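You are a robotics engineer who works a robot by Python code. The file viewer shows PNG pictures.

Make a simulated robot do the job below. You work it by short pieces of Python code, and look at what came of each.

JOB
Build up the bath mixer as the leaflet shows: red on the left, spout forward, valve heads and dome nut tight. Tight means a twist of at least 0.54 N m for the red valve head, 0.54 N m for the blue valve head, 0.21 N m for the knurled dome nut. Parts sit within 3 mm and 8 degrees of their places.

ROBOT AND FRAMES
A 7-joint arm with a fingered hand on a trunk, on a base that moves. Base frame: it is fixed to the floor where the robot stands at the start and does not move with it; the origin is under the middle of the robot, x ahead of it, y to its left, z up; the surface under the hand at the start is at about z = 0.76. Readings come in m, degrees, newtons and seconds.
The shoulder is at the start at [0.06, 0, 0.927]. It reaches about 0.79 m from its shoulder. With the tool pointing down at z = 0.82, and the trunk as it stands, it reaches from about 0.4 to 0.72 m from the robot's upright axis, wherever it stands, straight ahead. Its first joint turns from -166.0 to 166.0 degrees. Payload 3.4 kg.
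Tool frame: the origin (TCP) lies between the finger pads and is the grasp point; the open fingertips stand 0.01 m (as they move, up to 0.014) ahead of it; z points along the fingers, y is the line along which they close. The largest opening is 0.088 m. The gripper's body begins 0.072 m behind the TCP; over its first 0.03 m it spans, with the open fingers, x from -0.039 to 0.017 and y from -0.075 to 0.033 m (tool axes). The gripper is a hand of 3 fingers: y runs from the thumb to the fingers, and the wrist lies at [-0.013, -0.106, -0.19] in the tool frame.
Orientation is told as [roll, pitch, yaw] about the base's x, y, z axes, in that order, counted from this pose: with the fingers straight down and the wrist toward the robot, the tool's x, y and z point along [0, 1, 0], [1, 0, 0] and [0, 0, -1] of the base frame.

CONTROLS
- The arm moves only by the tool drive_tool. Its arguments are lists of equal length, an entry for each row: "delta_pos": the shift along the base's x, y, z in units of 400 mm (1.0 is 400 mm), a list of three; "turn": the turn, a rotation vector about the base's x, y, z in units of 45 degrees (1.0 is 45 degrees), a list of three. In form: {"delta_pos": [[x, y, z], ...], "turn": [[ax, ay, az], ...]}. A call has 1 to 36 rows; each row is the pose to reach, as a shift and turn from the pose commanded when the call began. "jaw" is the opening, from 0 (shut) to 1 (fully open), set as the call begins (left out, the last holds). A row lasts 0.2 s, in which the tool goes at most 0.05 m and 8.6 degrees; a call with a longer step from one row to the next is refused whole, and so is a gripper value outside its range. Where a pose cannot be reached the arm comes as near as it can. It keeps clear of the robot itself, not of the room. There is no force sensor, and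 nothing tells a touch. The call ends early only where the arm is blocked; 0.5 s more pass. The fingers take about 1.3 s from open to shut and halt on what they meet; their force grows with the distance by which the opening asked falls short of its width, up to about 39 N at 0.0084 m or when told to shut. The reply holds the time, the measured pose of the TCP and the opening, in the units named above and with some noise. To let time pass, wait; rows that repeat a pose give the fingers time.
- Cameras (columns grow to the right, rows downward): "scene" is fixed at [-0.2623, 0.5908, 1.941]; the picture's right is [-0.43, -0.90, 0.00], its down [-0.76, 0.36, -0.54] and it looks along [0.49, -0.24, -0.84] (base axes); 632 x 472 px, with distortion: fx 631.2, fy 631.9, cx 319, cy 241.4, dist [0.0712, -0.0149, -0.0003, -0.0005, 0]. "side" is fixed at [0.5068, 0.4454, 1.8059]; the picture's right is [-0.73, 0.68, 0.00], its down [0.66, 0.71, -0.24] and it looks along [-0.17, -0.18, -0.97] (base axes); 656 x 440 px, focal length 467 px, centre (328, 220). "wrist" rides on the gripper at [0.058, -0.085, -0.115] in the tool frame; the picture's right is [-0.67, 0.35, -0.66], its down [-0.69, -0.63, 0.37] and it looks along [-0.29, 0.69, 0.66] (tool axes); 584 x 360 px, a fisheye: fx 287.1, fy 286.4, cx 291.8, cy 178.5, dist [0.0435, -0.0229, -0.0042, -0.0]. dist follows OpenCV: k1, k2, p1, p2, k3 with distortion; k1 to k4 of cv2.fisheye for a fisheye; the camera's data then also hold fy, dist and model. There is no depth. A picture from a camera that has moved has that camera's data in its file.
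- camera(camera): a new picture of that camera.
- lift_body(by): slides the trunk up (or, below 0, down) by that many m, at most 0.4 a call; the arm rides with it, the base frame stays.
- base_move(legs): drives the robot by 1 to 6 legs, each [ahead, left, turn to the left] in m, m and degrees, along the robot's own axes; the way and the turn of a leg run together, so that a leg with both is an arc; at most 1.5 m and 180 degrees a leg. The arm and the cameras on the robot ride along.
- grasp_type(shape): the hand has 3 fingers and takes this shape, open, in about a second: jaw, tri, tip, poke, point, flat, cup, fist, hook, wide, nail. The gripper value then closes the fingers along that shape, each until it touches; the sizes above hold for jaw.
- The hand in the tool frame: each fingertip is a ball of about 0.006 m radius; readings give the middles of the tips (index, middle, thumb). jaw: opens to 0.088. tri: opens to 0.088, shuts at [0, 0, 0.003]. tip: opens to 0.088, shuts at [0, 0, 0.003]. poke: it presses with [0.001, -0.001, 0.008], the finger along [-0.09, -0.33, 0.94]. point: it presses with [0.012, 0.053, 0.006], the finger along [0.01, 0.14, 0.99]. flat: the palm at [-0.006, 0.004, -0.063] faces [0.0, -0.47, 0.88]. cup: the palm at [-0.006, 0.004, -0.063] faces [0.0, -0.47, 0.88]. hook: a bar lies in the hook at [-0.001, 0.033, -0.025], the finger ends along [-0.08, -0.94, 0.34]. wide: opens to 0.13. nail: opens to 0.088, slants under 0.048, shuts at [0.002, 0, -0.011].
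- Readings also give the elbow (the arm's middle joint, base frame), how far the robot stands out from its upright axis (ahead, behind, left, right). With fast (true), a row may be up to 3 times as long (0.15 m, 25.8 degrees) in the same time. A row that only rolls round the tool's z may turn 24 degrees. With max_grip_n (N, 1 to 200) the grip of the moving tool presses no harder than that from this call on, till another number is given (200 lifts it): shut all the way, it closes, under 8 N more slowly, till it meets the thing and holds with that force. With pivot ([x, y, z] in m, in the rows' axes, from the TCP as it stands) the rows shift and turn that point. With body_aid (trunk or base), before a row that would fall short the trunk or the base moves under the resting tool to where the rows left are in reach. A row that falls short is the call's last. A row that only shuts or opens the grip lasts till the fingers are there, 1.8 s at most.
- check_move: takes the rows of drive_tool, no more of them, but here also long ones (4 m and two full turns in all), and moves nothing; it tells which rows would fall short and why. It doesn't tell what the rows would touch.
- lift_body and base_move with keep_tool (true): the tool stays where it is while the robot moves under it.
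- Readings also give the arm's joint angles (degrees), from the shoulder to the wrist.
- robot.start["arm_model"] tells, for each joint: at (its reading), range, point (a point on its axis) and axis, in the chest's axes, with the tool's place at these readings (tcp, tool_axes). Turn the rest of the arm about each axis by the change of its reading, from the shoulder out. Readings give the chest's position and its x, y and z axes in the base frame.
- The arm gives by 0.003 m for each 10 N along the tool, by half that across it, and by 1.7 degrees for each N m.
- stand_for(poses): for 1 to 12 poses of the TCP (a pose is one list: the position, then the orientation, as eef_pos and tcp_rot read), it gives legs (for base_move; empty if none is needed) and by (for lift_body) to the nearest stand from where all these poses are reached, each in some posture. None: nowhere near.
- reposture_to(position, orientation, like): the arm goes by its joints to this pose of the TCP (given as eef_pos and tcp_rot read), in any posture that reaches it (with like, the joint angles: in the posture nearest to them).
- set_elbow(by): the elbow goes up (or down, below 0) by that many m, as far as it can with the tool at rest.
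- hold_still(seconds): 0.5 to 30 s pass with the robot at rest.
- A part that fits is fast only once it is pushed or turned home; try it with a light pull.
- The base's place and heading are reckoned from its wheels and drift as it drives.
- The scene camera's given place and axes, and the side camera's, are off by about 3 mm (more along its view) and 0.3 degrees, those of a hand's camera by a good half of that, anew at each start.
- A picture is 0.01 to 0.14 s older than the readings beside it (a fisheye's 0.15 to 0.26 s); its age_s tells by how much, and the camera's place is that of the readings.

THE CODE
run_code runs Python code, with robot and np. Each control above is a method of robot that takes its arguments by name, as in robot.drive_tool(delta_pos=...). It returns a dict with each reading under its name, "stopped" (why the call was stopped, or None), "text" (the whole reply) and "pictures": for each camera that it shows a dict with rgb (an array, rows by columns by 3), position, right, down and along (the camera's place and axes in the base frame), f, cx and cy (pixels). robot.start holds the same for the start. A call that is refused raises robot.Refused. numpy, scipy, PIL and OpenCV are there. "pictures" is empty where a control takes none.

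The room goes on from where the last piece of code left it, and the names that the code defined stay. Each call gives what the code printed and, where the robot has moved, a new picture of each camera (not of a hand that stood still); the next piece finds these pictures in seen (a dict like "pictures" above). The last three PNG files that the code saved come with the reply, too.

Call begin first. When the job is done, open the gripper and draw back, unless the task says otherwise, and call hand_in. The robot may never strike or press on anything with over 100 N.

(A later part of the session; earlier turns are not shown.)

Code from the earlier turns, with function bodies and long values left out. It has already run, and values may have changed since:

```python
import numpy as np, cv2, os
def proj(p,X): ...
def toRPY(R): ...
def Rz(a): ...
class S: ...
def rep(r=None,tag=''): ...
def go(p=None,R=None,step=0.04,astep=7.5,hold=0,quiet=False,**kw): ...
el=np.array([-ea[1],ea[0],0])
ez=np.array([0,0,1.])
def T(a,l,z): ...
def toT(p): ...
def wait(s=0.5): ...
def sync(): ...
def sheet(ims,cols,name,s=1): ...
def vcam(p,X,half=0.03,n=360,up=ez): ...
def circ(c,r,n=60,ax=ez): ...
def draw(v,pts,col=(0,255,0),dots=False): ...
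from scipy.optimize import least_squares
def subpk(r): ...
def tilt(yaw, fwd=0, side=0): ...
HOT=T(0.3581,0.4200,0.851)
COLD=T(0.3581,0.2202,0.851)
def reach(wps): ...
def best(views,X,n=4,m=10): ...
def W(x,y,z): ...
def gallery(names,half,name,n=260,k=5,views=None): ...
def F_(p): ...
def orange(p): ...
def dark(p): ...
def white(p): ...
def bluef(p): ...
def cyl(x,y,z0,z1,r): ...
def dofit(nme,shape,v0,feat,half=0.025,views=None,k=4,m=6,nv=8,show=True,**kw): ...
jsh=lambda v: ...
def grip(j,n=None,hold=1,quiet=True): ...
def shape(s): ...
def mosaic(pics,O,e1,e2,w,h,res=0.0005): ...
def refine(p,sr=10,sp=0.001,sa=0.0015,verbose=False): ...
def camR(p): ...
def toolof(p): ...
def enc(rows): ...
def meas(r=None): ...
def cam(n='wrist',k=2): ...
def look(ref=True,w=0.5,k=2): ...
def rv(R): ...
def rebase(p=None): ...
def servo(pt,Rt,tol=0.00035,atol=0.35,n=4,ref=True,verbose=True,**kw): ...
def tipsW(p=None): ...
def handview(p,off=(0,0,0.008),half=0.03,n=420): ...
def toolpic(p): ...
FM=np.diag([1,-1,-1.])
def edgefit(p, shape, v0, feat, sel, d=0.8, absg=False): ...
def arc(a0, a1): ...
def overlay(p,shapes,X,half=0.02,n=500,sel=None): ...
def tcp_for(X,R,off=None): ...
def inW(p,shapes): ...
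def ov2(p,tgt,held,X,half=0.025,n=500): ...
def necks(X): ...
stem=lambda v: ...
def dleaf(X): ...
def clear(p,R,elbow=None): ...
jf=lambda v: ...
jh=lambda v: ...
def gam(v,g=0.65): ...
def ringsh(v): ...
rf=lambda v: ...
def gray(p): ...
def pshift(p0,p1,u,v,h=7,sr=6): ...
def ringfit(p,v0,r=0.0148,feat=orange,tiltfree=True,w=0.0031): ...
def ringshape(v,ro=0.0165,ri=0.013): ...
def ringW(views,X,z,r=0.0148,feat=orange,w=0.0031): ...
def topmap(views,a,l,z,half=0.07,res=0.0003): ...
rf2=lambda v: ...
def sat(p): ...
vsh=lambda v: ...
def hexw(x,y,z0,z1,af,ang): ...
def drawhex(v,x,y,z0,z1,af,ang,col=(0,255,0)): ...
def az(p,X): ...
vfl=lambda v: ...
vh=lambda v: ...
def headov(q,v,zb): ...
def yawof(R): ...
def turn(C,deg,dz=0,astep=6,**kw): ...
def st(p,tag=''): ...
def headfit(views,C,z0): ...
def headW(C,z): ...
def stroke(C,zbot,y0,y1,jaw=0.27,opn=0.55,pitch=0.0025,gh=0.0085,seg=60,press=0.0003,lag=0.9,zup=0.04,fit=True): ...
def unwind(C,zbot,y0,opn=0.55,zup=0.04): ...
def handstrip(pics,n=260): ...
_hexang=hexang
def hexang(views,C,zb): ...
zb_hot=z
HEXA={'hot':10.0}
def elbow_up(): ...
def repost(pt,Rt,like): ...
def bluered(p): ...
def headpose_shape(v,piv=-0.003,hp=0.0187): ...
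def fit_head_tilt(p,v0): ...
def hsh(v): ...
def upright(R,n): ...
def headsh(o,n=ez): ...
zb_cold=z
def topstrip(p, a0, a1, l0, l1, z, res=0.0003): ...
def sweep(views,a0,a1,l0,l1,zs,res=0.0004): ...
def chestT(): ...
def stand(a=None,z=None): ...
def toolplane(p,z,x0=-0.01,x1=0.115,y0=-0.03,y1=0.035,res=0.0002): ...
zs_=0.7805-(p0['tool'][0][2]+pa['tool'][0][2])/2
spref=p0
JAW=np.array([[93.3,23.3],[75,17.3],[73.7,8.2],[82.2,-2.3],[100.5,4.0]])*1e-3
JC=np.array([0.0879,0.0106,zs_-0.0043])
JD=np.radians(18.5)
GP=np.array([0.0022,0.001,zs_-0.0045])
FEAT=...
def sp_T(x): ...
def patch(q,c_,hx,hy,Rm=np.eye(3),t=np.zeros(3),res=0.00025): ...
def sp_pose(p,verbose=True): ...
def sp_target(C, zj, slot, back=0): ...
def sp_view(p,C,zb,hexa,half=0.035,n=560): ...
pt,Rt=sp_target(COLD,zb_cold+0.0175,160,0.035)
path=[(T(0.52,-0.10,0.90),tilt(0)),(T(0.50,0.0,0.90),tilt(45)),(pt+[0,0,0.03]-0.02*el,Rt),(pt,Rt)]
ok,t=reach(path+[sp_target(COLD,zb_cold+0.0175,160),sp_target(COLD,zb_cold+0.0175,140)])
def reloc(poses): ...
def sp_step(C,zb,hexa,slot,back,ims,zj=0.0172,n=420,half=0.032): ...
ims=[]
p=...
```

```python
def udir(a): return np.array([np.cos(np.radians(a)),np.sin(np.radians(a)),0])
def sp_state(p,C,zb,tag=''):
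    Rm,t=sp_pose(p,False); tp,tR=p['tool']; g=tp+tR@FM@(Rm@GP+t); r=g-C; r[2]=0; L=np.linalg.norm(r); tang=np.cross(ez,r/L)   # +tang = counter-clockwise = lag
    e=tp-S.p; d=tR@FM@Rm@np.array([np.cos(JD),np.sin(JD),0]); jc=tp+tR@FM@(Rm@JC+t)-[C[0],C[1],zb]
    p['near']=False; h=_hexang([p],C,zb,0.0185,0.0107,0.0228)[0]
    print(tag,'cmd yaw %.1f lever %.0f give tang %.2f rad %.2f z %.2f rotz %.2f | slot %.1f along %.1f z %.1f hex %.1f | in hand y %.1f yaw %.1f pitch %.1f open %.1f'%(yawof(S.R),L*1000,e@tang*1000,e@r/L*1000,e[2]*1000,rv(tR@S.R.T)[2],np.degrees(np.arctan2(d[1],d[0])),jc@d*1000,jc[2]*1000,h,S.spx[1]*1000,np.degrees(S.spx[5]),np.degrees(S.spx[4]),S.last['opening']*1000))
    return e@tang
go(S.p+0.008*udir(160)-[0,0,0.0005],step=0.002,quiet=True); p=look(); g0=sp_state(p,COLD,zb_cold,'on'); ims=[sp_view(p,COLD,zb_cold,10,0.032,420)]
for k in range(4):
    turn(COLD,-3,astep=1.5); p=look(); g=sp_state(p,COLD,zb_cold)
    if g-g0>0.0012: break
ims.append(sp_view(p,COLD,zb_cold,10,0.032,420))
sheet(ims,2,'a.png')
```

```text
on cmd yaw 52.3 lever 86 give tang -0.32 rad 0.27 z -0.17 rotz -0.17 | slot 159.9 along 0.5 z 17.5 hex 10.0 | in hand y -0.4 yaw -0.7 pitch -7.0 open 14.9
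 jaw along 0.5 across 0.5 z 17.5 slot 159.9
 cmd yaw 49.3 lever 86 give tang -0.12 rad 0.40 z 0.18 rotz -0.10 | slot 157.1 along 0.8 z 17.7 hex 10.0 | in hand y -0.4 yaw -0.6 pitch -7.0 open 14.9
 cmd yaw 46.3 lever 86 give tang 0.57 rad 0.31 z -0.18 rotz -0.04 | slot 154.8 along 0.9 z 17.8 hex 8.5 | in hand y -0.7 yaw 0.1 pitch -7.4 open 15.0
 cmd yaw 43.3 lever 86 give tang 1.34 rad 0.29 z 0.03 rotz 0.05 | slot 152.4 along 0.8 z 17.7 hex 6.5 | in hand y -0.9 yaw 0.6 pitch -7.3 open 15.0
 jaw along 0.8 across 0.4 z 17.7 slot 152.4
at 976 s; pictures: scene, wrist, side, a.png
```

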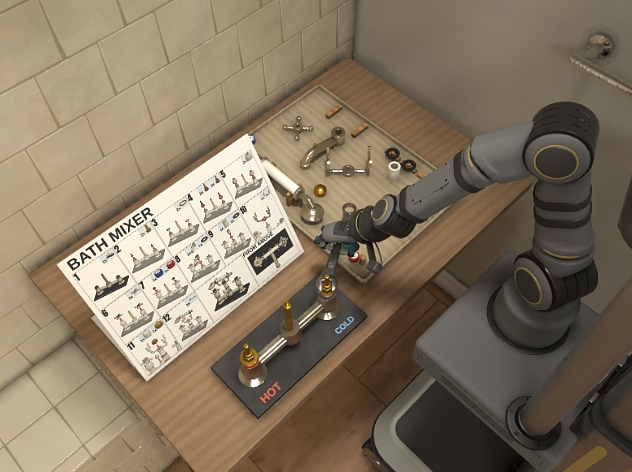

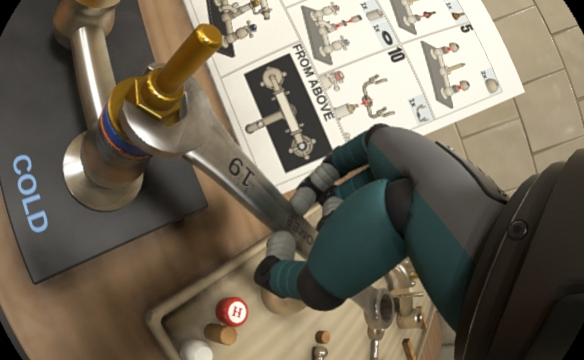

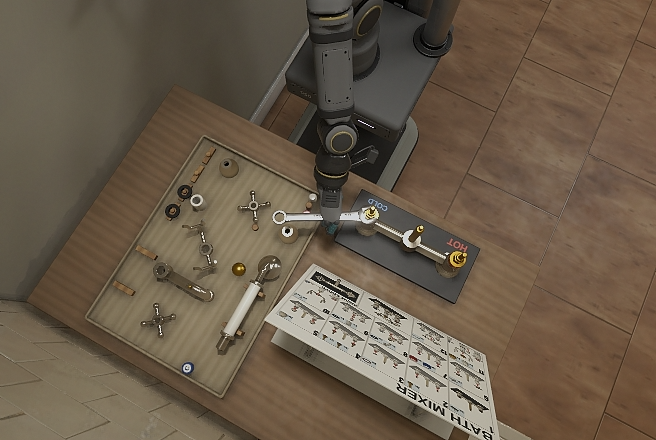

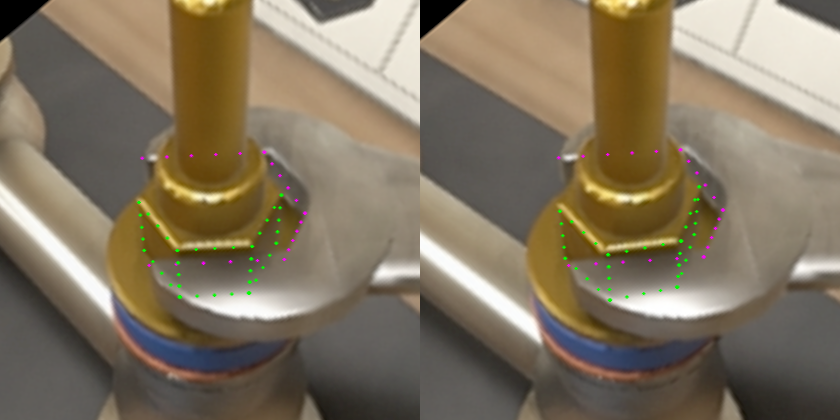

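```python
turn(COLD,-1.5,astep=1.5); p=look(); sp_state(p,COLD,zb_cold,'max'); p=look(); sp_state(p,COLD,zb_cold,'max')
for k in range(4):
    turn(COLD,1.2,astep=1.5); p=look(); sp_state(p,COLD,zb_cold,'back')
```

```text
max cmd yaw 41.8 lever 86 give tang 1.57 rad 0.28 z -0.46 rotz 0.04 | slot 151.2 along 0.9 z 17.7 hex 5.0 | in hand y -1.1 yaw 0.9 pitch -7.7 open 15.0
max cmd yaw 41.8 lever 86 give tang 1.56 rad 0.29 z -0.45 rotz 0.04 | slot 151.2 along 0.9 z 17.7 hex 5.0 | in hand y -1.1 yaw 0.9 pitch -7.7 open 15.0
back cmd yaw 43.0 lever 86 give tang 0.85 rad 0.25 z 0.23 rotz -0.24 | slot 151.7 along 0.8 z 17.9 hex 5.0 | in hand y -0.8 yaw 0.5 pitch -6.9 open 14.9
back cmd yaw 44.2 lever 85 give tang 0.74 rad 0.54 z 0.43 rotz -0.56 | slot 147.1 along -1.9 z 7.6 hex 5.0 | in hand y 0.1 yaw -5.1 pitch 0.5 open 14.6
back cmd yaw 45.4 lever 85 give tang 0.68 rad 0.05 z -0.27 rotz -0.52 | slot 148.5 along -1.2 z 9.2 hex 6.0 | in hand y 1.2 yaw -4.9 pitch -0.3 open 14.6
back cmd yaw 46.6 lever 86 give tang -0.00 rad 0.46 z -0.65 rotz -0.08 | slot 153.3 along 0.2 z 16.0 hex 5.0 | in hand y -0.6 yaw -1.7 pitch -6.9 open 15.3
at 982 s; pictures: scene, wrist, side
```

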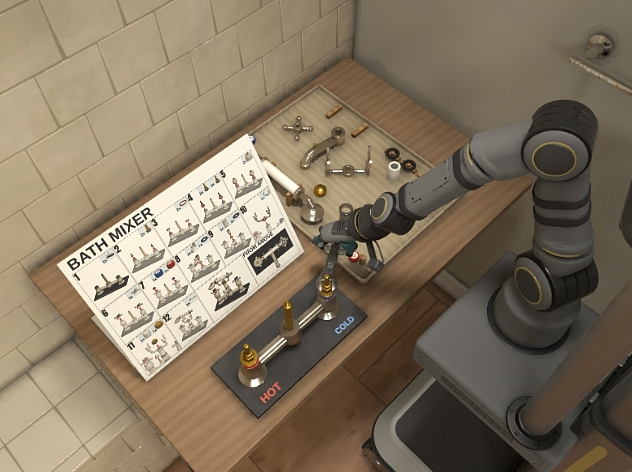

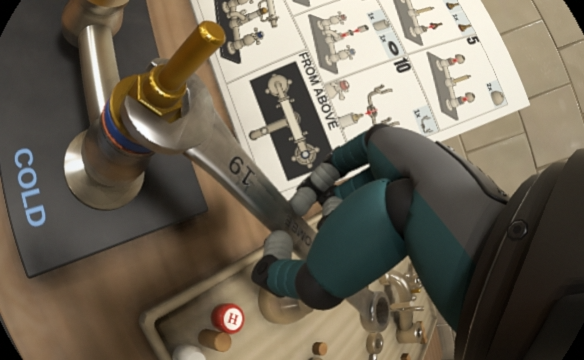

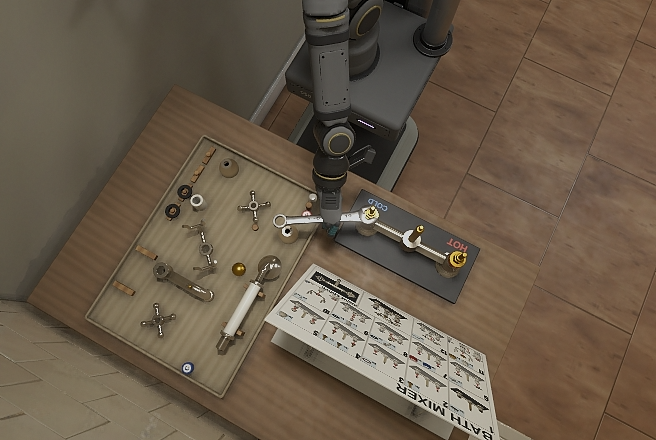

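```python
S.spx=np.array([0,-0.0005,0,0,-np.radians(7),-0.01]); ims=[]
for d in (-2.4,-2.4,-2,-2):
    turn(COLD,d,astep=1.5); p=look(); g=sp_state(p,COLD,zb_cold)
    if g>0.0024: break
ims.append(sp_view(p,COLD,zb_cold,2,0.032,420))
sheet(ims,2,'a.png')
```

```text
cmd yaw 44.2 lever 85 give tang 0.14 rad 0.22 z 0.21 rotz -0.03 | slot 152.3 along 1.4 z 18.6 hex 4.5 | in hand y -0.5 yaw -0.4 pitch -7.8 open 15.4
 cmd yaw 41.8 lever 85 give tang 1.57 rad 0.06 z -0.09 rotz 0.00 | slot 151.2 along 1.3 z 18.3 hex 4.5 | in hand y -1.1 yaw 0.9 pitch -7.8 open 15.7
 cmd yaw 39.8 lever 85 give tang 1.92 rad -0.25 z 0.09 rotz -0.19 | slot 149.7 along 1.3 z 18.5 hex 3.0 | in hand y -1.4 yaw 1.6 pitch -7.3 open 15.7
 cmd yaw 37.8 lever 85 give tang 2.06 rad -0.15 z 0.22 rotz -0.08 | slot 147.9 along 1.3 z 18.5 hex 1.5 | in hand y -1.5 yaw 1.7 pitch -7.2 open 15.7
 jaw along 1.3 across 0.4 z 18.5 slot 147.9
at 987 s; pictures: scene, wrist, side, a.png
```

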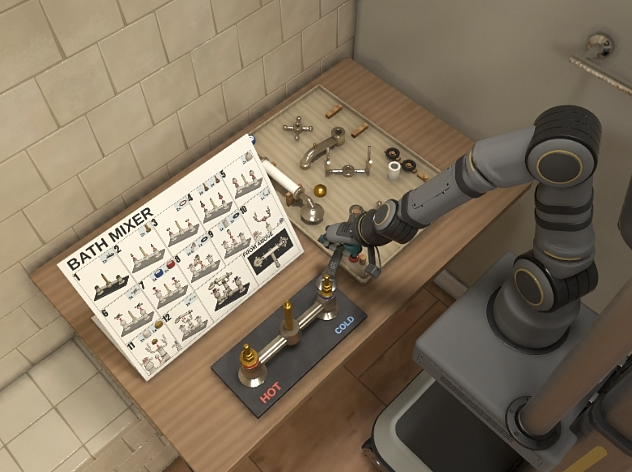

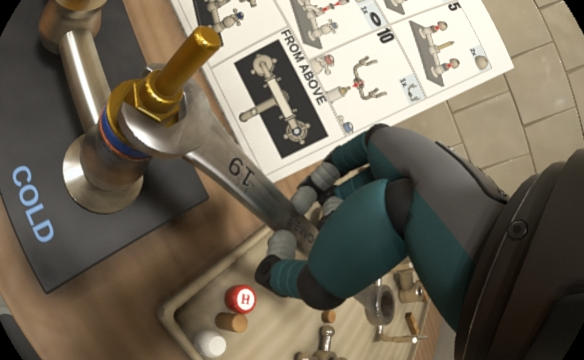

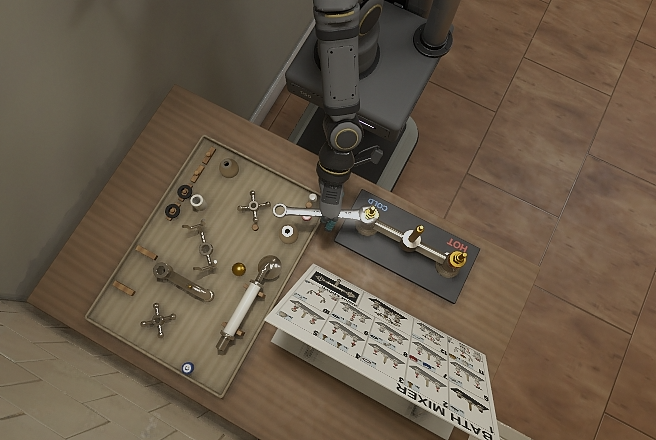

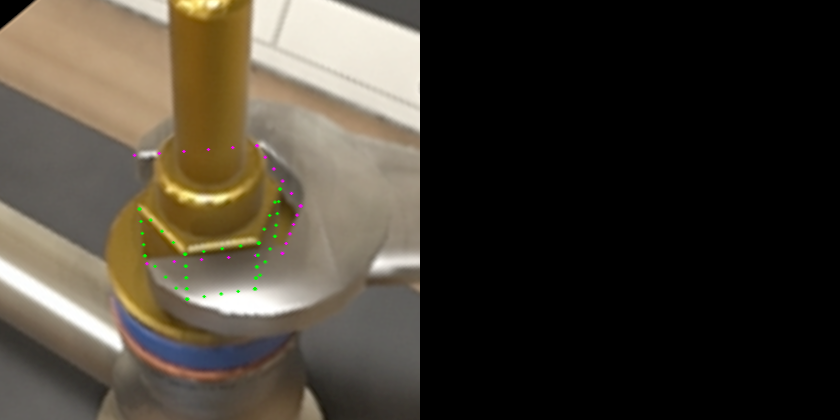

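```python
turn(COLD,5.5,astep=1.5); p=look(); sp_state(p,COLD,zb_cold,'free')
go(S.p-0.012*udir(151.5),step=0.003,quiet=True); p=look(); sp_state(p,COLD,zb_cold,'out')
go(S.p-0.022*udir(151.5),step=0.006,quiet=True); p=look(); sp_state(p,COLD,zb_cold,'out'); rebase(p)
HEXA['cold']=1.5
go(S.p+[0,0,0.13],step=0.02,quiet=True)
stand(0.06)
pt,Rt=sp_target(HOT,zb_hot+0.0172,40,0.035); print(toT(pt),toRPY(Rt))
path=[(T(0.40,0.27,1.0),tilt(10)),(T(0.28,0.38,0.98),tilt(-40)),(pt+[0,0,0.04],Rt),(pt,Rt)]
ok,t=reach(path+[sp_target(HOT,zb_hot+0.0172,40),sp_target(HOT,zb_hot+0.0172,24)]); print(t[:400]); rep()
```

```text
free cmd yaw 43.3 lever 87 give tang 0.48 rad 1.72 z 0.64 rotz -0.31 | slot 151.7 along -0.7 z 19.4 hex 1.5 | in hand y -1.2 yaw 0.3 pitch -7.6 open 15.7
out cmd yaw 43.3 lever 98 give tang 0.14 rad 0.74 z -0.27 rotz -0.31 | slot 151.5 along -11.4 z 19.9 hex 3.0 | in hand y -1.3 yaw 0.0 pitch -8.6 open 15.7
out cmd yaw 43.3 lever 120 give tang -0.60 rad 1.45 z -0.90 rotz -0.08 | slot 150.8 along -34.0 z 19.8 hex 3.5 | in hand y -1.3 yaw -1.0 pitch -8.9 open 15.7
base None
chest [ 0.0599 -0.0007  1.032 ]
[0.237  0.3936 0.8565] [ -8.8994  -0.0414 -67.5363]
every row is in reach
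fingertips at the last pose, as now bent (base frame): [[0.12, 0.484, 0.869], [0.115, 0.499, 0.907], [0.117, 0.509, 0.869]]
 t 996.0 pos [0.4316, 0.2713, 0.9842] rot [-6.4, -0.1, 43.1] open 0.0157 err mm [0. 0. 0.] deg [0. 0. 0.] q [91.1, 19.9, 115.2, 126.4, 136.7, -29.6, -155.1]
at 996 s; pictures: scene, wrist, side
```

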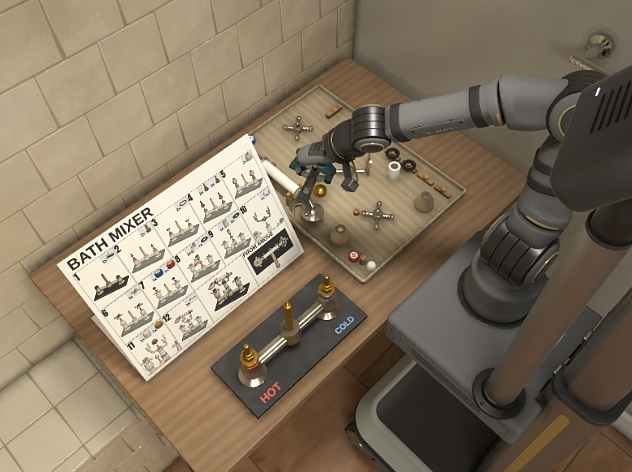

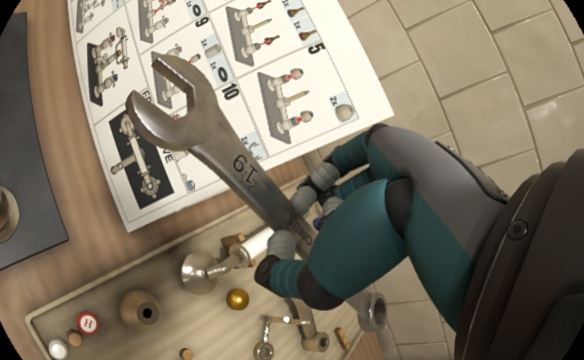

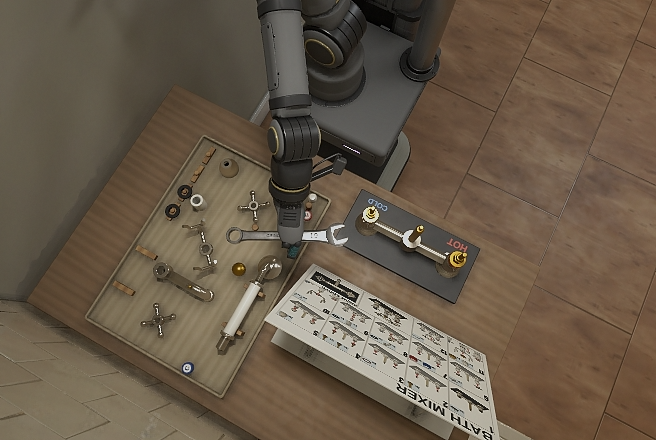

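```python
p=look(); sp_pose(p); rebase(p)
for a,b_ in path[:2]:
    go(a,b_,quiet=True,step=0.025,astep=7); print(toT(S.last['elbow']).round(3),S.last['joint angles'])
    if a is path[0][0]: reloc([(None,None)])
p=look(); print(p['nlm']); sp_pose(p); rebase(p)
pt,Rt=sp_target(HOT,zb_hot+0.0172,40,0.035)
ok,t=reach([(pt+[0,0,0.04],Rt),(pt,Rt),sp_target(HOT,zb_hot+0.0172,40),sp_target(HOT,zb_hot+0.0172,24)]); print(t[:300])
if ok:
    go(pt+[0,0,0.04],Rt,quiet=True,step=0.02); print(toT(S.last['elbow']).round(3),S.last['joint angles'])
    p=servo(pt,Rt,n=1,step=0.015); sp_pose(p)
    sheet([sp_view(p,HOT,zb_hot,10,0.05)],1,'a.png'); rep()
```

```text
spanner t [ 0.3 -1.3 -0.1] roll,pitch,yaw [  0.1 -10.   -1. ] jaw [87.   7.7 21.7] [0.84, 0.74, 0.55]
[0.139 0.022 1.294] [70.9, 1.8, 128.6, 116.8, 136.6, -55.9, -91.5]
97 0.03 [-1.2  0.1 -0.2] [ 0.04  0.   -0.12]
G [ 0.      0.     -0.1571] g [-0.0007 -0.0006 -0.0003] chest T [0.0564 0.0007 1.0329]
[0.236 0.154 1.212] [-43.6, 42.5, 54.1, 77.2, 130.7, -111.0, -24.8]
65
 spanner t [ 0.1 -1.2  0. ] roll,pitch,yaw [  0.1 -10.3  -2.2] jaw [86.9  6.  22.2] [0.83, None, None]
every row is in reach
fingertips at the last pose, as now bent (base frame): [[0.121, 0.483, 0.869], [0.117, 0.498, 0.907], [0.118, 0.508, 0.869]]
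[0.253 0.193 1.151] [-48.4, 58.8, 50.3, 65.0, 145.5, -111.0, -3.2]
 servo [-2.09 -1.89 -1.3 ] [ 0.1  -0.14  0.04] 18
 spanner t [ 0.1 -1.1  0. ] roll,pitch,yaw [  0.  -10.4  -2.9] jaw [86.9  5.1 22.4] [0.87, None, None]
 jaw along -32.4 across -1.3 z 18.5 slot 39.3
 t 1006.3 pos [0.0989, 0.4481, 0.858] rot [-10.4, 0.0, -66.0] open 0.0157 err mm [ 1.2 -1.4  1.2] deg [-0.2  0.1  0.1] q [-48.6, 62.5, 48.9, 66.4, 143.7, -106.5, -2.9]
at 1006 s; pictures: scene, wrist, side, a.png
```

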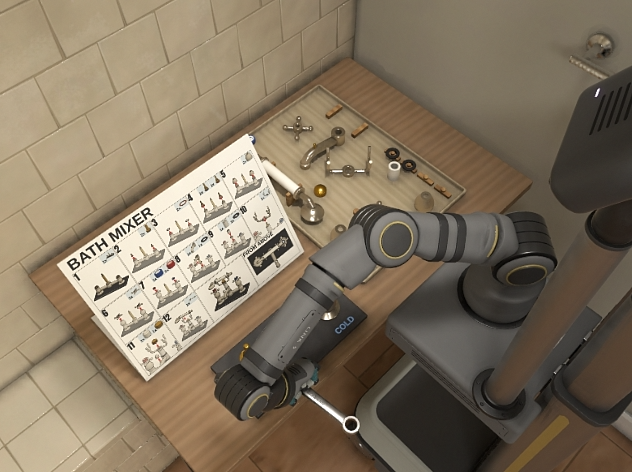

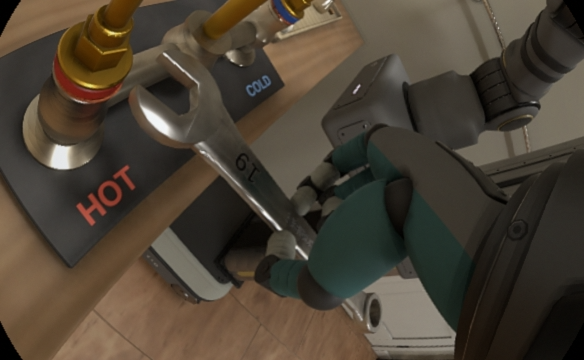

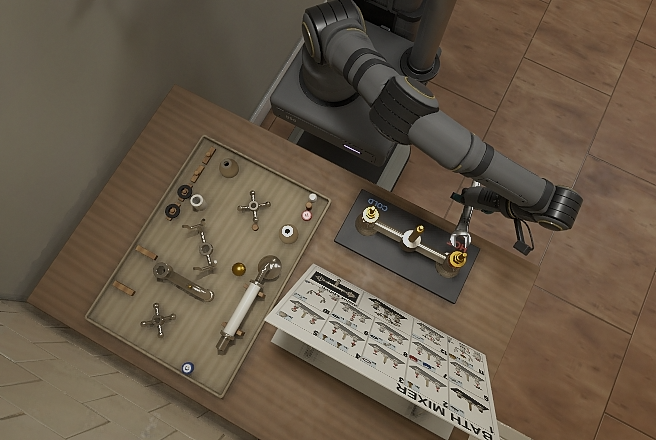

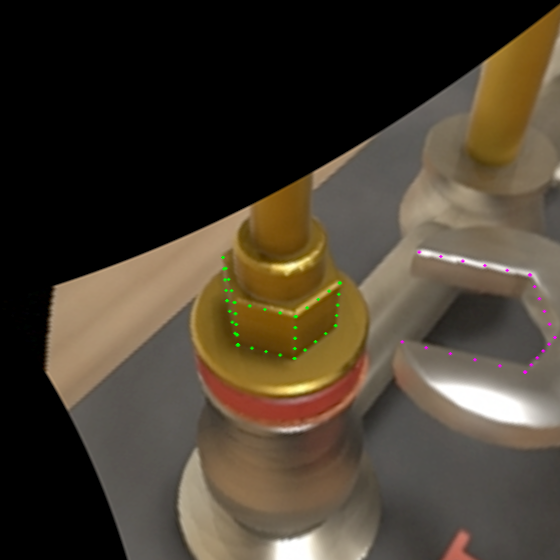

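```python
def sp_ring_ov(p,x,n=330):
    q=toolpic(p); Rm,t=sp_T(x); c_=Rm@FEAT[2][0]+t; v=gam(vcam(q,Rm@FEAT[2][0]+t,0.03,n),0.7); draw(v,circ(c_,0.0112,30,Rm[:,2]),dots=True); 
    c2=Rm@JC+t; v2=gam(vcam(q,c2,0.03,n),0.7); J=np.c_[JAW,np.full(5,zs_)]@Rm.T+t
    for i in range(4): draw(v2,np.linspace(J[i],J[i+1],6),(255,0,255),dots=True)
    return [v,v2]
ims=sp_ring_ov(spref,np.zeros(6))
for pit,yw in ((-10.4,-2.9),(-12,-0.9),(-13.5,1.0)):
    x=S.spx.copy(); x[4]=np.radians(pit); x[5]=np.radians(yw); ims+=sp_ring_ov(p,x)
sheet(ims[0::2]+ims[1::2],4,'a.png')
```

```text
at 1006 s; pictures: a.png
```

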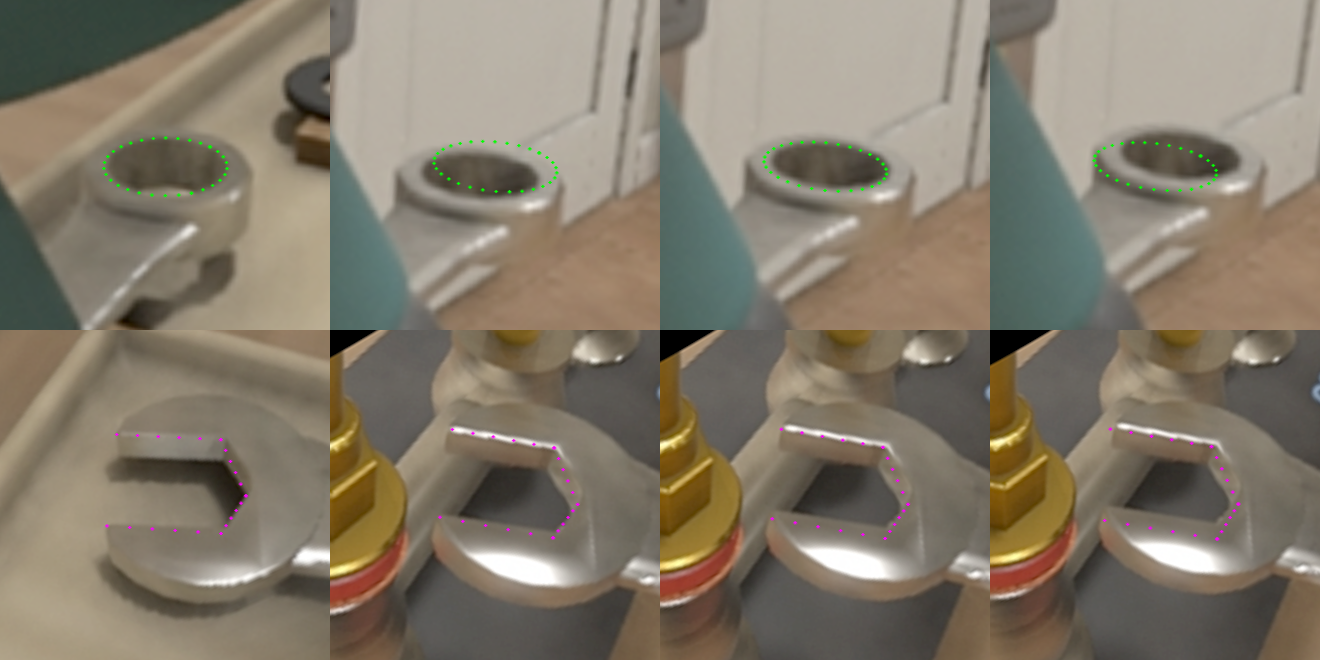

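```python
S.spx[4]=np.radians(-11.8); S.spx[5]=np.radians(-1.15)
def sp_setref(p):
    Rm,t=sp_T(S.spx); S.templ=[patch(toolpic(p),c_,hx,hy,Rm,t) for c_,hx,hy in FEAT]
def sp_pose(p,verbose=True):
    q=toolpic(p); x=S.spx.copy()
    for it in range(2):
        Rm,t=sp_T(x); Xs=[];Us=[];sc2=[]
        for k,(c_,hx,hy) in enumerate(FEAT):
            m=(0.005 if k==2 else 0.003) if it==0 else 0.002
            b_=patch(q,c_,hx+m,hy+m,Rm,t); s=subpk(cv2.matchTemplate(b_,S.templ[k],cv2.TM_CCOEFF_NORMED)); sc2.append(round(s[2],2) if s else None)
            if s and s[2]>0.5: Xs.append(c_); Us.append(proj(q,Rm@(c_+[s[0]*0.00025-m,-(s[1]*0.00025-m),0])+t)[0])
        if not Xs: break
        Xs=np.array(Xs);Us=np.array(Us)
        def f(x):
            Rm,t=sp_T(x); return np.r_[((proj(q,Xs@Rm.T+t)-Us)/0.4).ravel(),x[0]/0.0007,(x[1]+0.001)/0.001,x[2]/0.0005,x[3]/0.03,(x[4]-S.spx[4])/0.03,(x[5]-S.spx[5])/0.03]
        x=least_squares(f,x,x_scale=1e-3).x
    S.spx=x; Rm,t=sp_T(x); S.spsc=sc2
    if verbose: print(' spanner t',(x[:3]*1000).round(1),'roll,pitch,yaw',np.degrees(x[3:]).round(1),'jaw',((Rm@JC+t)*1000).round(1),sc2)
    return Rm,t
sp_setref(p); ims=[]
ok,t=reach([sp_target(HOT,zb_hot+0.0172,40),sp_target(HOT,zb_hot+0.0172,26)]); print(t[:200])
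for back in (0.026,0.0215): p=sp_step(HOT,zb_hot,10,40,back,ims)
for k in range(3):
    go(S.p+0.0072*udir(40),step=0.002,quiet=True); p=look(); sp_pose(p)
    e=(p['tool'][0]-S.p); print((e*1000).round(1),p['nlm']); v=sp_view(p,HOT,zb_hot,10,0.032,420)
    if k!=1: ims.append(v)
    if np.linalg.norm(e)>0.0025: break
sheet(ims,4,'a.png')
```

```text
every row is in reach
fingertips at the last pose, as now bent (base frame): [[0.123, 0.48, 0.869], [0.119, 0.495, 0.907], [0.119, 0.505, 0.869]]
 spanner t [ 0.1 -1.   0. ] roll,pitch,yaw [ -0.  -12.   -1.1] jaw [86.3  7.9 24.7] [0.93, 0.78, 0.96]
 back 0.026 e [-0.3  0.2  0.1]
 jaw along -26.0 across 0.3 z 17.7 slot 39.9
 spanner t [ 0.1 -1.   0.1] roll,pitch,yaw [ -0.1 -11.9  -1.1] jaw [86.3  8.  24.6] [0.93, 0.77, 0.97]
 back 0.0215 e [-1.   0.9 -1. ]
 jaw along -21.6 across 1.4 z 16.7 slot 40.0
 spanner t [ 0.1 -1.   0. ] roll,pitch,yaw [ -0.1 -11.8  -0.8] jaw [86.3  8.4 24.5] [0.9, 0.76, 0.97]
[-1.4  0.2 -0.8] 18
 jaw along -15.1 across 1.6 z 16.8 slot 40.3
 spanner t [-0.1 -0.9 -0.1] roll,pitch,yaw [  0.  -12.   -1.1] jaw [86.1  8.1 24.6] [0.89, 0.76, 0.95]
[-1.5  0.6  0. ] 18
 jaw along -8.0 across 1.6 z 17.8 slot 39.9
 spanner t [-1.5 -0.6 -0.3] roll,pitch,yaw [  0.2 -12.5  -1.5] jaw [84.5  7.8 25.1] [0.88, 0.63, 0.95]
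[-3.5 -0.5  0.3] 18
 jaw along -4.3 across 2.1 z 18.9 slot 39.6
at 1014 s; pictures: scene, wrist, side, a.png
```

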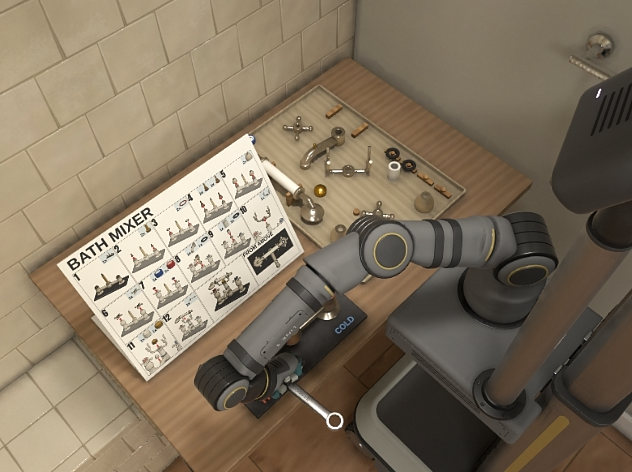

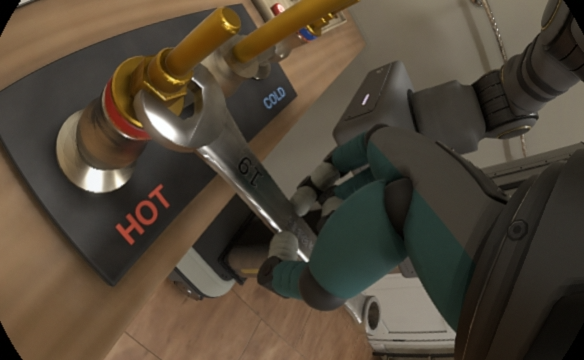

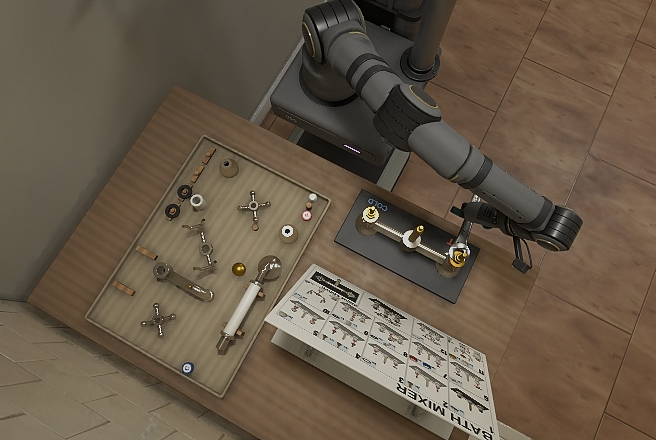

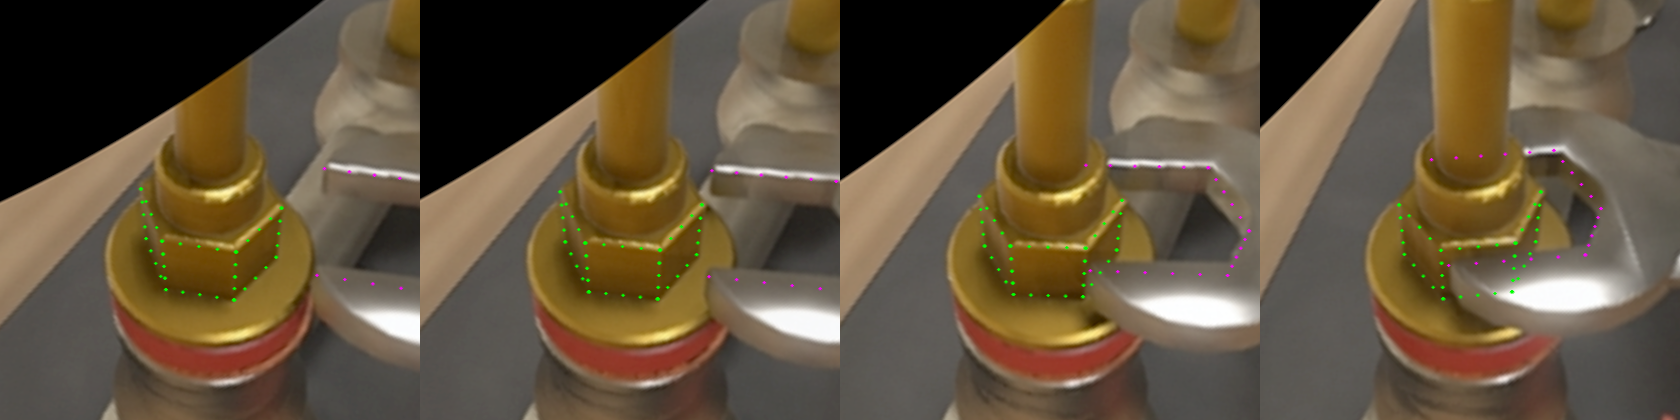

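```python
ims=[]
go(S.p-0.0015*udir(40),quiet=True); p=look(); sp_state(p,HOT,zb_hot,'ease'); print(S.spsc,(S.spx[:3]*1000).round(1))
turn(HOT,-2.0,astep=1); p=look(); sp_state(p,HOT,zb_hot,'cw'); ims.append(sp_view(p,HOT,zb_hot,10,0.028,480))
turn(HOT,4.0,astep=1); p=look(); sp_state(p,HOT,zb_hot,'ccw'); ims.append(sp_view(p,HOT,zb_hot,10,0.028,480))
turn(HOT,-2.0,astep=1); go(S.p+0.0025*udir(40),quiet=True,step=0.001); p=look(); sp_state(p,HOT,zb_hot,'push'); ims.append(sp_view(p,HOT,zb_hot,10,0.028,480)); print(S.spsc,(S.spx[:3]*1000).round(1))
sheet(ims,3,'a.png')
```

```text
ease cmd yaw -67.4 lever 91 give tang -0.94 rad 2.09 z -0.27 rotz -0.03 | slot 39.8 along -4.4 z 18.5 hex 8.0 | in hand y -0.6 yaw -1.3 pitch -12.6 open 15.5
[0.88, 0.64, 0.94] [-1.5 -0.6 -0.4]
cw cmd yaw -69.4 lever 90 give tang -0.60 rad 0.83 z 0.49 rotz 0.24 | slot 38.1 along -3.2 z 19.4 hex 9.0 | in hand y -0.6 yaw -1.3 pitch -12.6 open 14.6
 jaw along -3.2 across 1.8 z 19.4 slot 38.1
ccw cmd yaw -65.4 lever 90 give tang -2.20 rad 1.08 z -0.15 rotz -0.00 | slot 41.8 along -3.2 z 18.3 hex 10.0 | in hand y -0.6 yaw -1.3 pitch -12.6 open 14.3
 jaw along -3.2 across 3.0 z 18.3 slot 41.8
push cmd yaw -67.4 lever 89 give tang -1.33 rad 2.17 z -0.71 rotz -0.02 | slot 39.8 along -1.9 z 18.0 hex 10.0 | in hand y -0.6 yaw -1.3 pitch -12.6 open 14.2
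 jaw along -1.9 across 2.4 z 18.0 slot 39.8
[None, 0.31, None] [-1.5 -0.6 -0.4]
at 1021 s; pictures: scene, wrist, side, a.png
```

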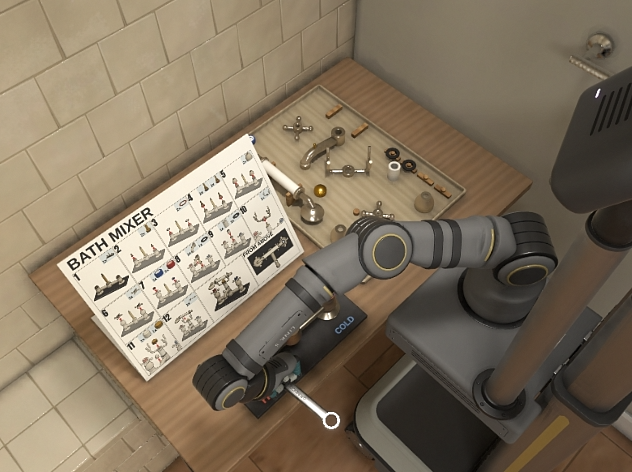

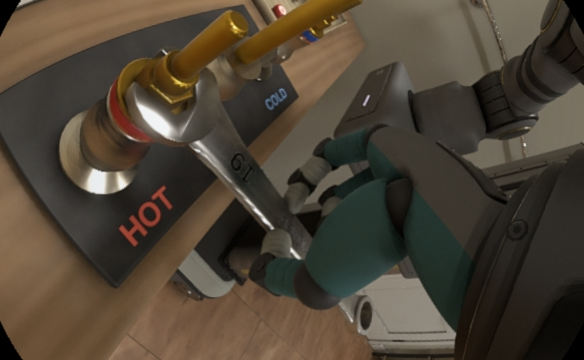

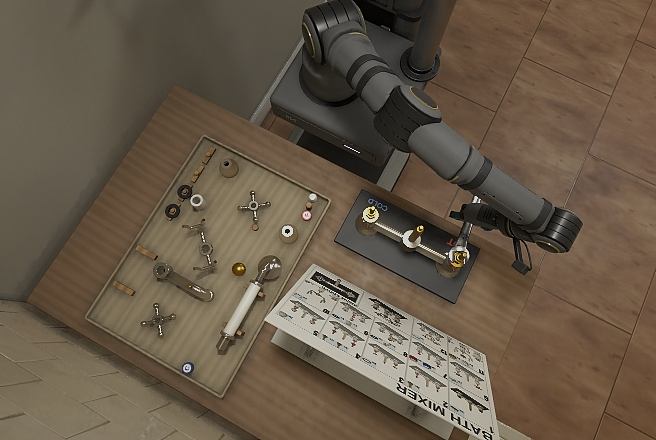

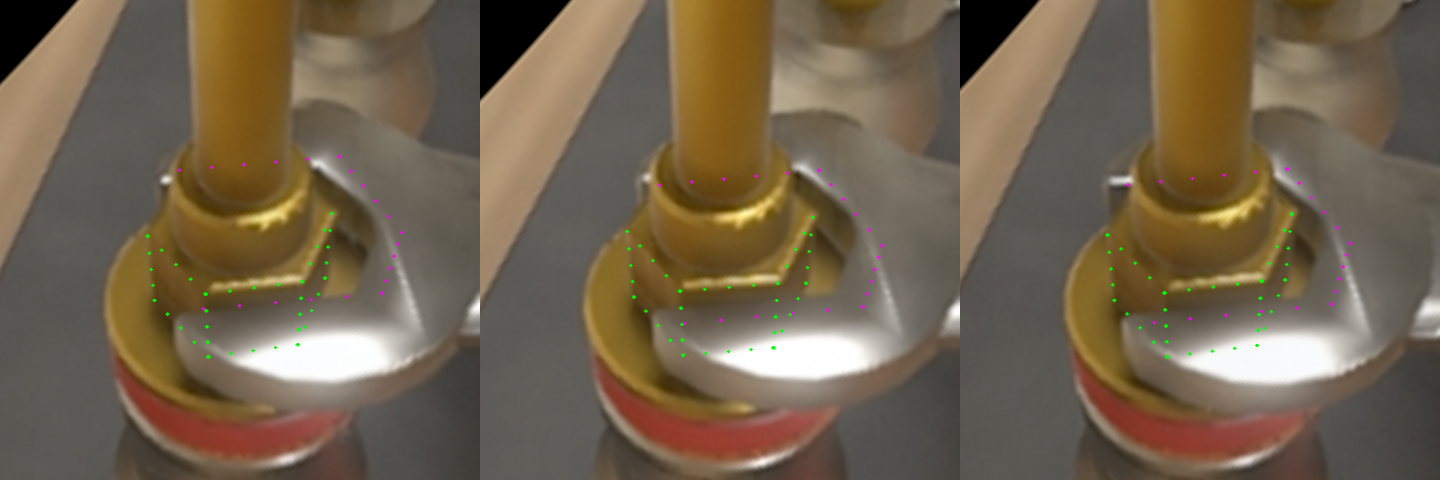

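```python
go(S.p-0.001*udir(40),quiet=True); p=look()
bestx=None
for tx in (0.0,0.002):
    for pit in (-12,-14,-16):
        S.spx=np.array([tx,-0.0008,0,0,np.radians(pit),np.radians(-1)]); sp_pose(p,False); s=sum(a or 0 for a in S.spsc)
        if bestx is None or s>bestx[0]: bestx=(s,S.spx.copy(),S.spsc)
S.spx=bestx[1]; print(bestx[2],(S.spx[:3]*1000).round(1),np.degrees(S.spx[3:]).round(1))
g0=sp_state(p,HOT,zb_hot,'on'); ims=[sp_view(p,HOT,zb_hot,10,0.028,480)]
for k in range(3):
    turn(HOT,-2.5,astep=1.3); p=look(); g=sp_state(p,HOT,zb_hot); print(S.spsc)
ims.append(sp_view(p,HOT,zb_hot,8,0.028,480)); sheet(ims,2,'a.png')
```

```text
[None, 0.64, 0.91] [ 2.8 -0.3 -0.9] [  0.2 -13.7  -2.5]
on cmd yaw -67.4 lever 86 give tang -1.52 rad 1.69 z 0.44 rotz -0.01 | slot 39.3 along 1.5 z 18.1 hex 10.0 | in hand y 0.4 yaw -1.8 pitch -13.2 open 14.2
 jaw along 1.5 across 1.6 z 18.1 slot 39.3
 cmd yaw -69.9 lever 85 give tang -0.18 rad 1.26 z -0.27 rotz 0.07 | slot 37.9 along 1.8 z 17.4 hex 10.0 | in hand y 0.2 yaw -0.7 pitch -13.1 open 14.4
[0.88, 0.63, 0.88]
 cmd yaw -72.4 lever 85 give tang 0.07 rad 1.46 z 0.80 rotz 0.23 | slot 36.4 along 1.8 z 17.7 hex 9.5 | in hand y -0.9 yaw 0.1 pitch -12.7 open 14.8
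[0.88, 0.66, 0.89]
 cmd yaw -74.9 lever 85 give tang 0.72 rad 1.37 z 0.41 rotz 0.31 | slot 34.4 along 1.8 z 17.3 hex 10.0 | in hand y -0.9 yaw 0.6 pitch -12.5 open 14.8
[0.9, 0.68, 0.89]
 jaw along 1.8 across 1.8 z 17.3 slot 34.4
at 1026 s; pictures: scene, wrist, side, a.png
```

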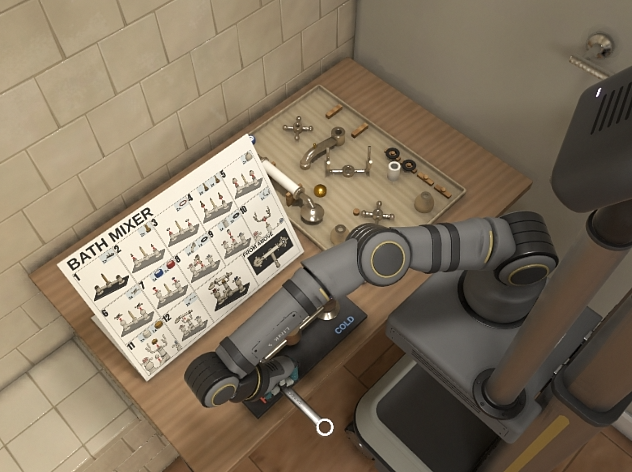

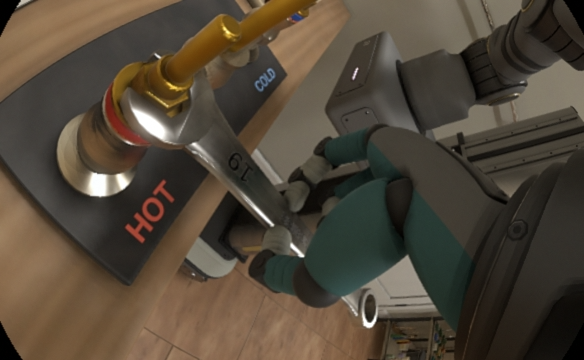

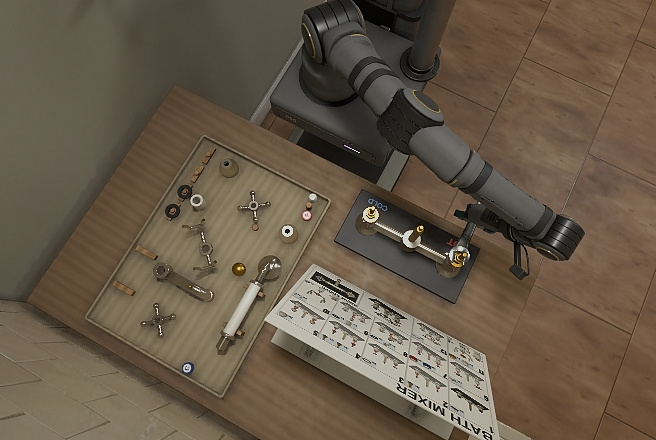

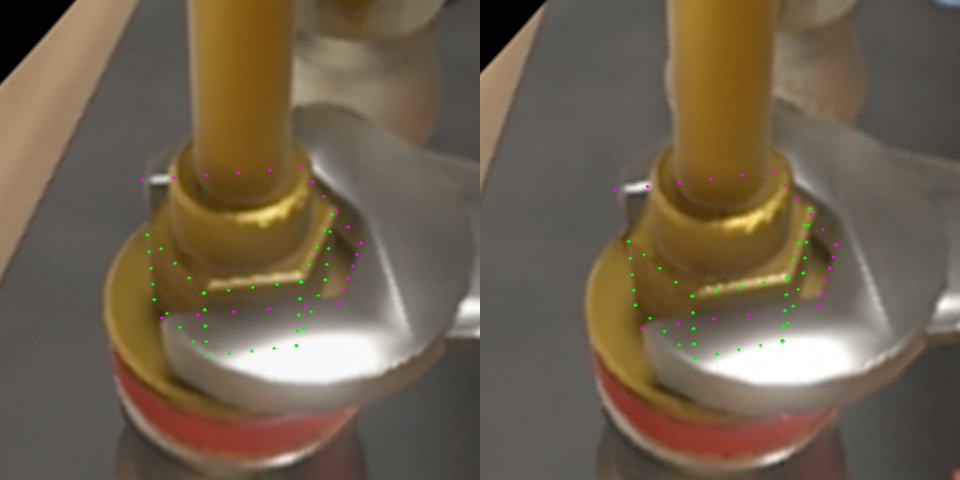

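```python
for k in range(4):
    turn(HOT,-2.0,astep=1.0); p=look(); g=sp_state(p,HOT,zb_hot)
    if g>0.0017: break
sheet([sp_view(p,HOT,zb_hot,4,0.028,480)],1,'a.png'); rep()
```

```text
cmd yaw -76.9 lever 85 give tang 0.04 rad 1.41 z 0.75 rotz 0.32 | slot 32.2 along 1.9 z 17.9 hex 5.5 | in hand y -1.2 yaw 0.4 pitch -12.8 open 14.9
 cmd yaw -78.9 lever 85 give tang 0.64 rad 1.07 z 0.11 rotz 0.15 | slot 30.8 along 2.2 z 17.7 hex 4.5 | in hand y -1.3 yaw 1.1 pitch -12.9 open 15.1
 cmd yaw -80.9 lever 85 give tang 1.35 rad 1.32 z 0.45 rotz 0.20 | slot 29.3 along 2.0 z 17.5 hex 3.5 | in hand y -1.6 yaw 1.6 pitch -12.6 open 15.2
 cmd yaw -82.9 lever 85 give tang 0.68 rad -0.66 z 0.47 rotz 0.40 | slot 27.1 along 1.9 z 17.4 hex 1.0 | in hand y -1.2 yaw 1.1 pitch -11.8 open 15.5
 jaw along 1.9 across 2.6 z 17.4 slot 27.1
 t 1030.8 pos [0.1152, 0.4932, 0.8568] rot [-11.8, 0.5, -82.3] open 0.0155 err mm [-0.9 -1.4 -0.1] deg [ 0.4 -0.1  0.4] q [-53.7, 73.5, 47.3, 40.1, 146.7, -114.4, 1.0]
at 1031 s; pictures: scene, wrist, side, a.png
```

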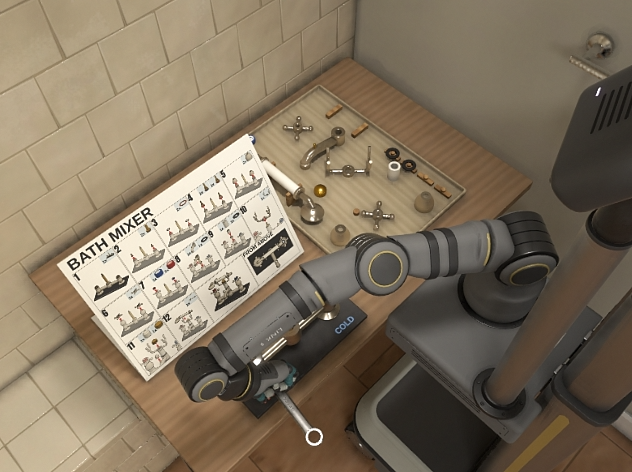

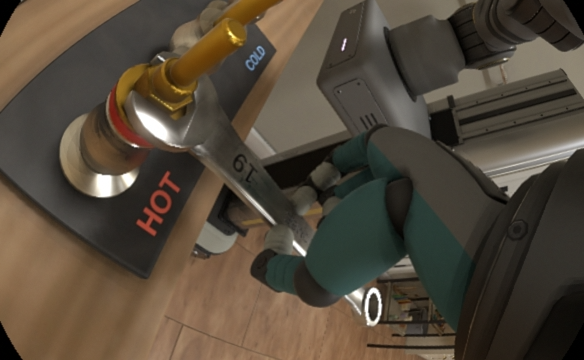

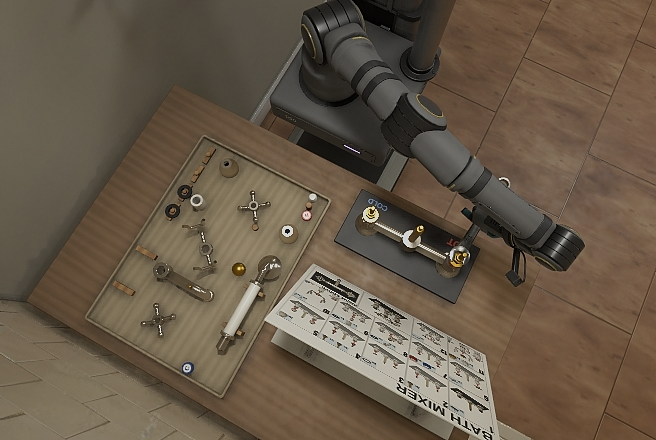

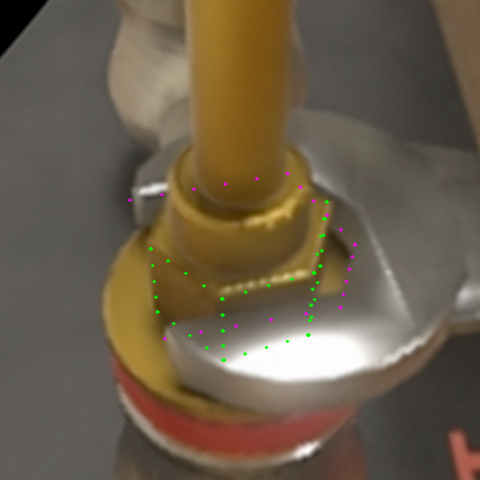

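```python
for d in (2.0,2.0,-1.5,-1.5,-1.0):
    turn(HOT,d,astep=0.5); p=look(); g=sp_state(p,HOT,zb_hot,str(d)); print('      ',S.spsc,p['nlm'],S.last['fingertips'][::2])
```

```text
2.0 cmd yaw -80.9 lever 85 give tang -0.06 rad 0.30 z -0.21 rotz 0.14 | slot 31.0 along 3.3 z 19.1 hex 0.0 | in hand y -1.7 yaw 3.3 pitch -13.7 open 15.6
       [0.86, 0.58, None] 18 [[0.0018, 0.0136, -0.0111], [0.0041, -0.0118, -0.0121]]
2.0 cmd yaw -78.9 lever 85 give tang -1.14 rad 0.24 z -0.12 rotz -0.14 | slot 31.9 along 3.3 z 19.5 hex 1.0 | in hand y -1.1 yaw 2.5 pitch -13.9 open 16.0
       [0.85, 0.54, None] 18 [[0.0018, 0.0136, -0.0111], [0.0041, -0.0118, -0.0121]]
-1.5 cmd yaw -80.4 lever 85 give tang -0.55 rad -0.13 z 0.77 rotz -0.21 | slot 29.2 along 2.4 z 18.6 hex 1.0 | in hand y -0.4 yaw 1.3 pitch -12.8 open 15.8
       [0.89, 0.57, None] 18 [[0.0018, 0.0136, -0.0111], [0.0033, -0.0121, -0.012]]
-1.5 cmd yaw -81.9 lever 85 give tang 0.46 rad -0.37 z 1.30 rotz -0.20 | slot 27.3 along 1.7 z 18.2 hex 1.0 | in hand y -0.4 yaw 0.9 pitch -12.0 open 15.8
       [0.91, 0.53, 0.84] 18 [[0.0018, 0.0136, -0.0111], [0.0033, -0.0121, -0.012]]
-1.0 cmd yaw -82.9 lever 85 give tang 0.88 rad -0.43 z 1.13 rotz -0.11 | slot 27.1 along 1.6 z 18.0 hex 59.5 | in hand y -1.1 yaw 1.7 pitch -11.8 open 15.7
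       [0.9, 0.57, 0.83] 18 [[0.0018, 0.0136, -0.0111], [0.0011, -0.0124, -0.0115]]
at 1039 s; pictures: scene, wrist, side
```

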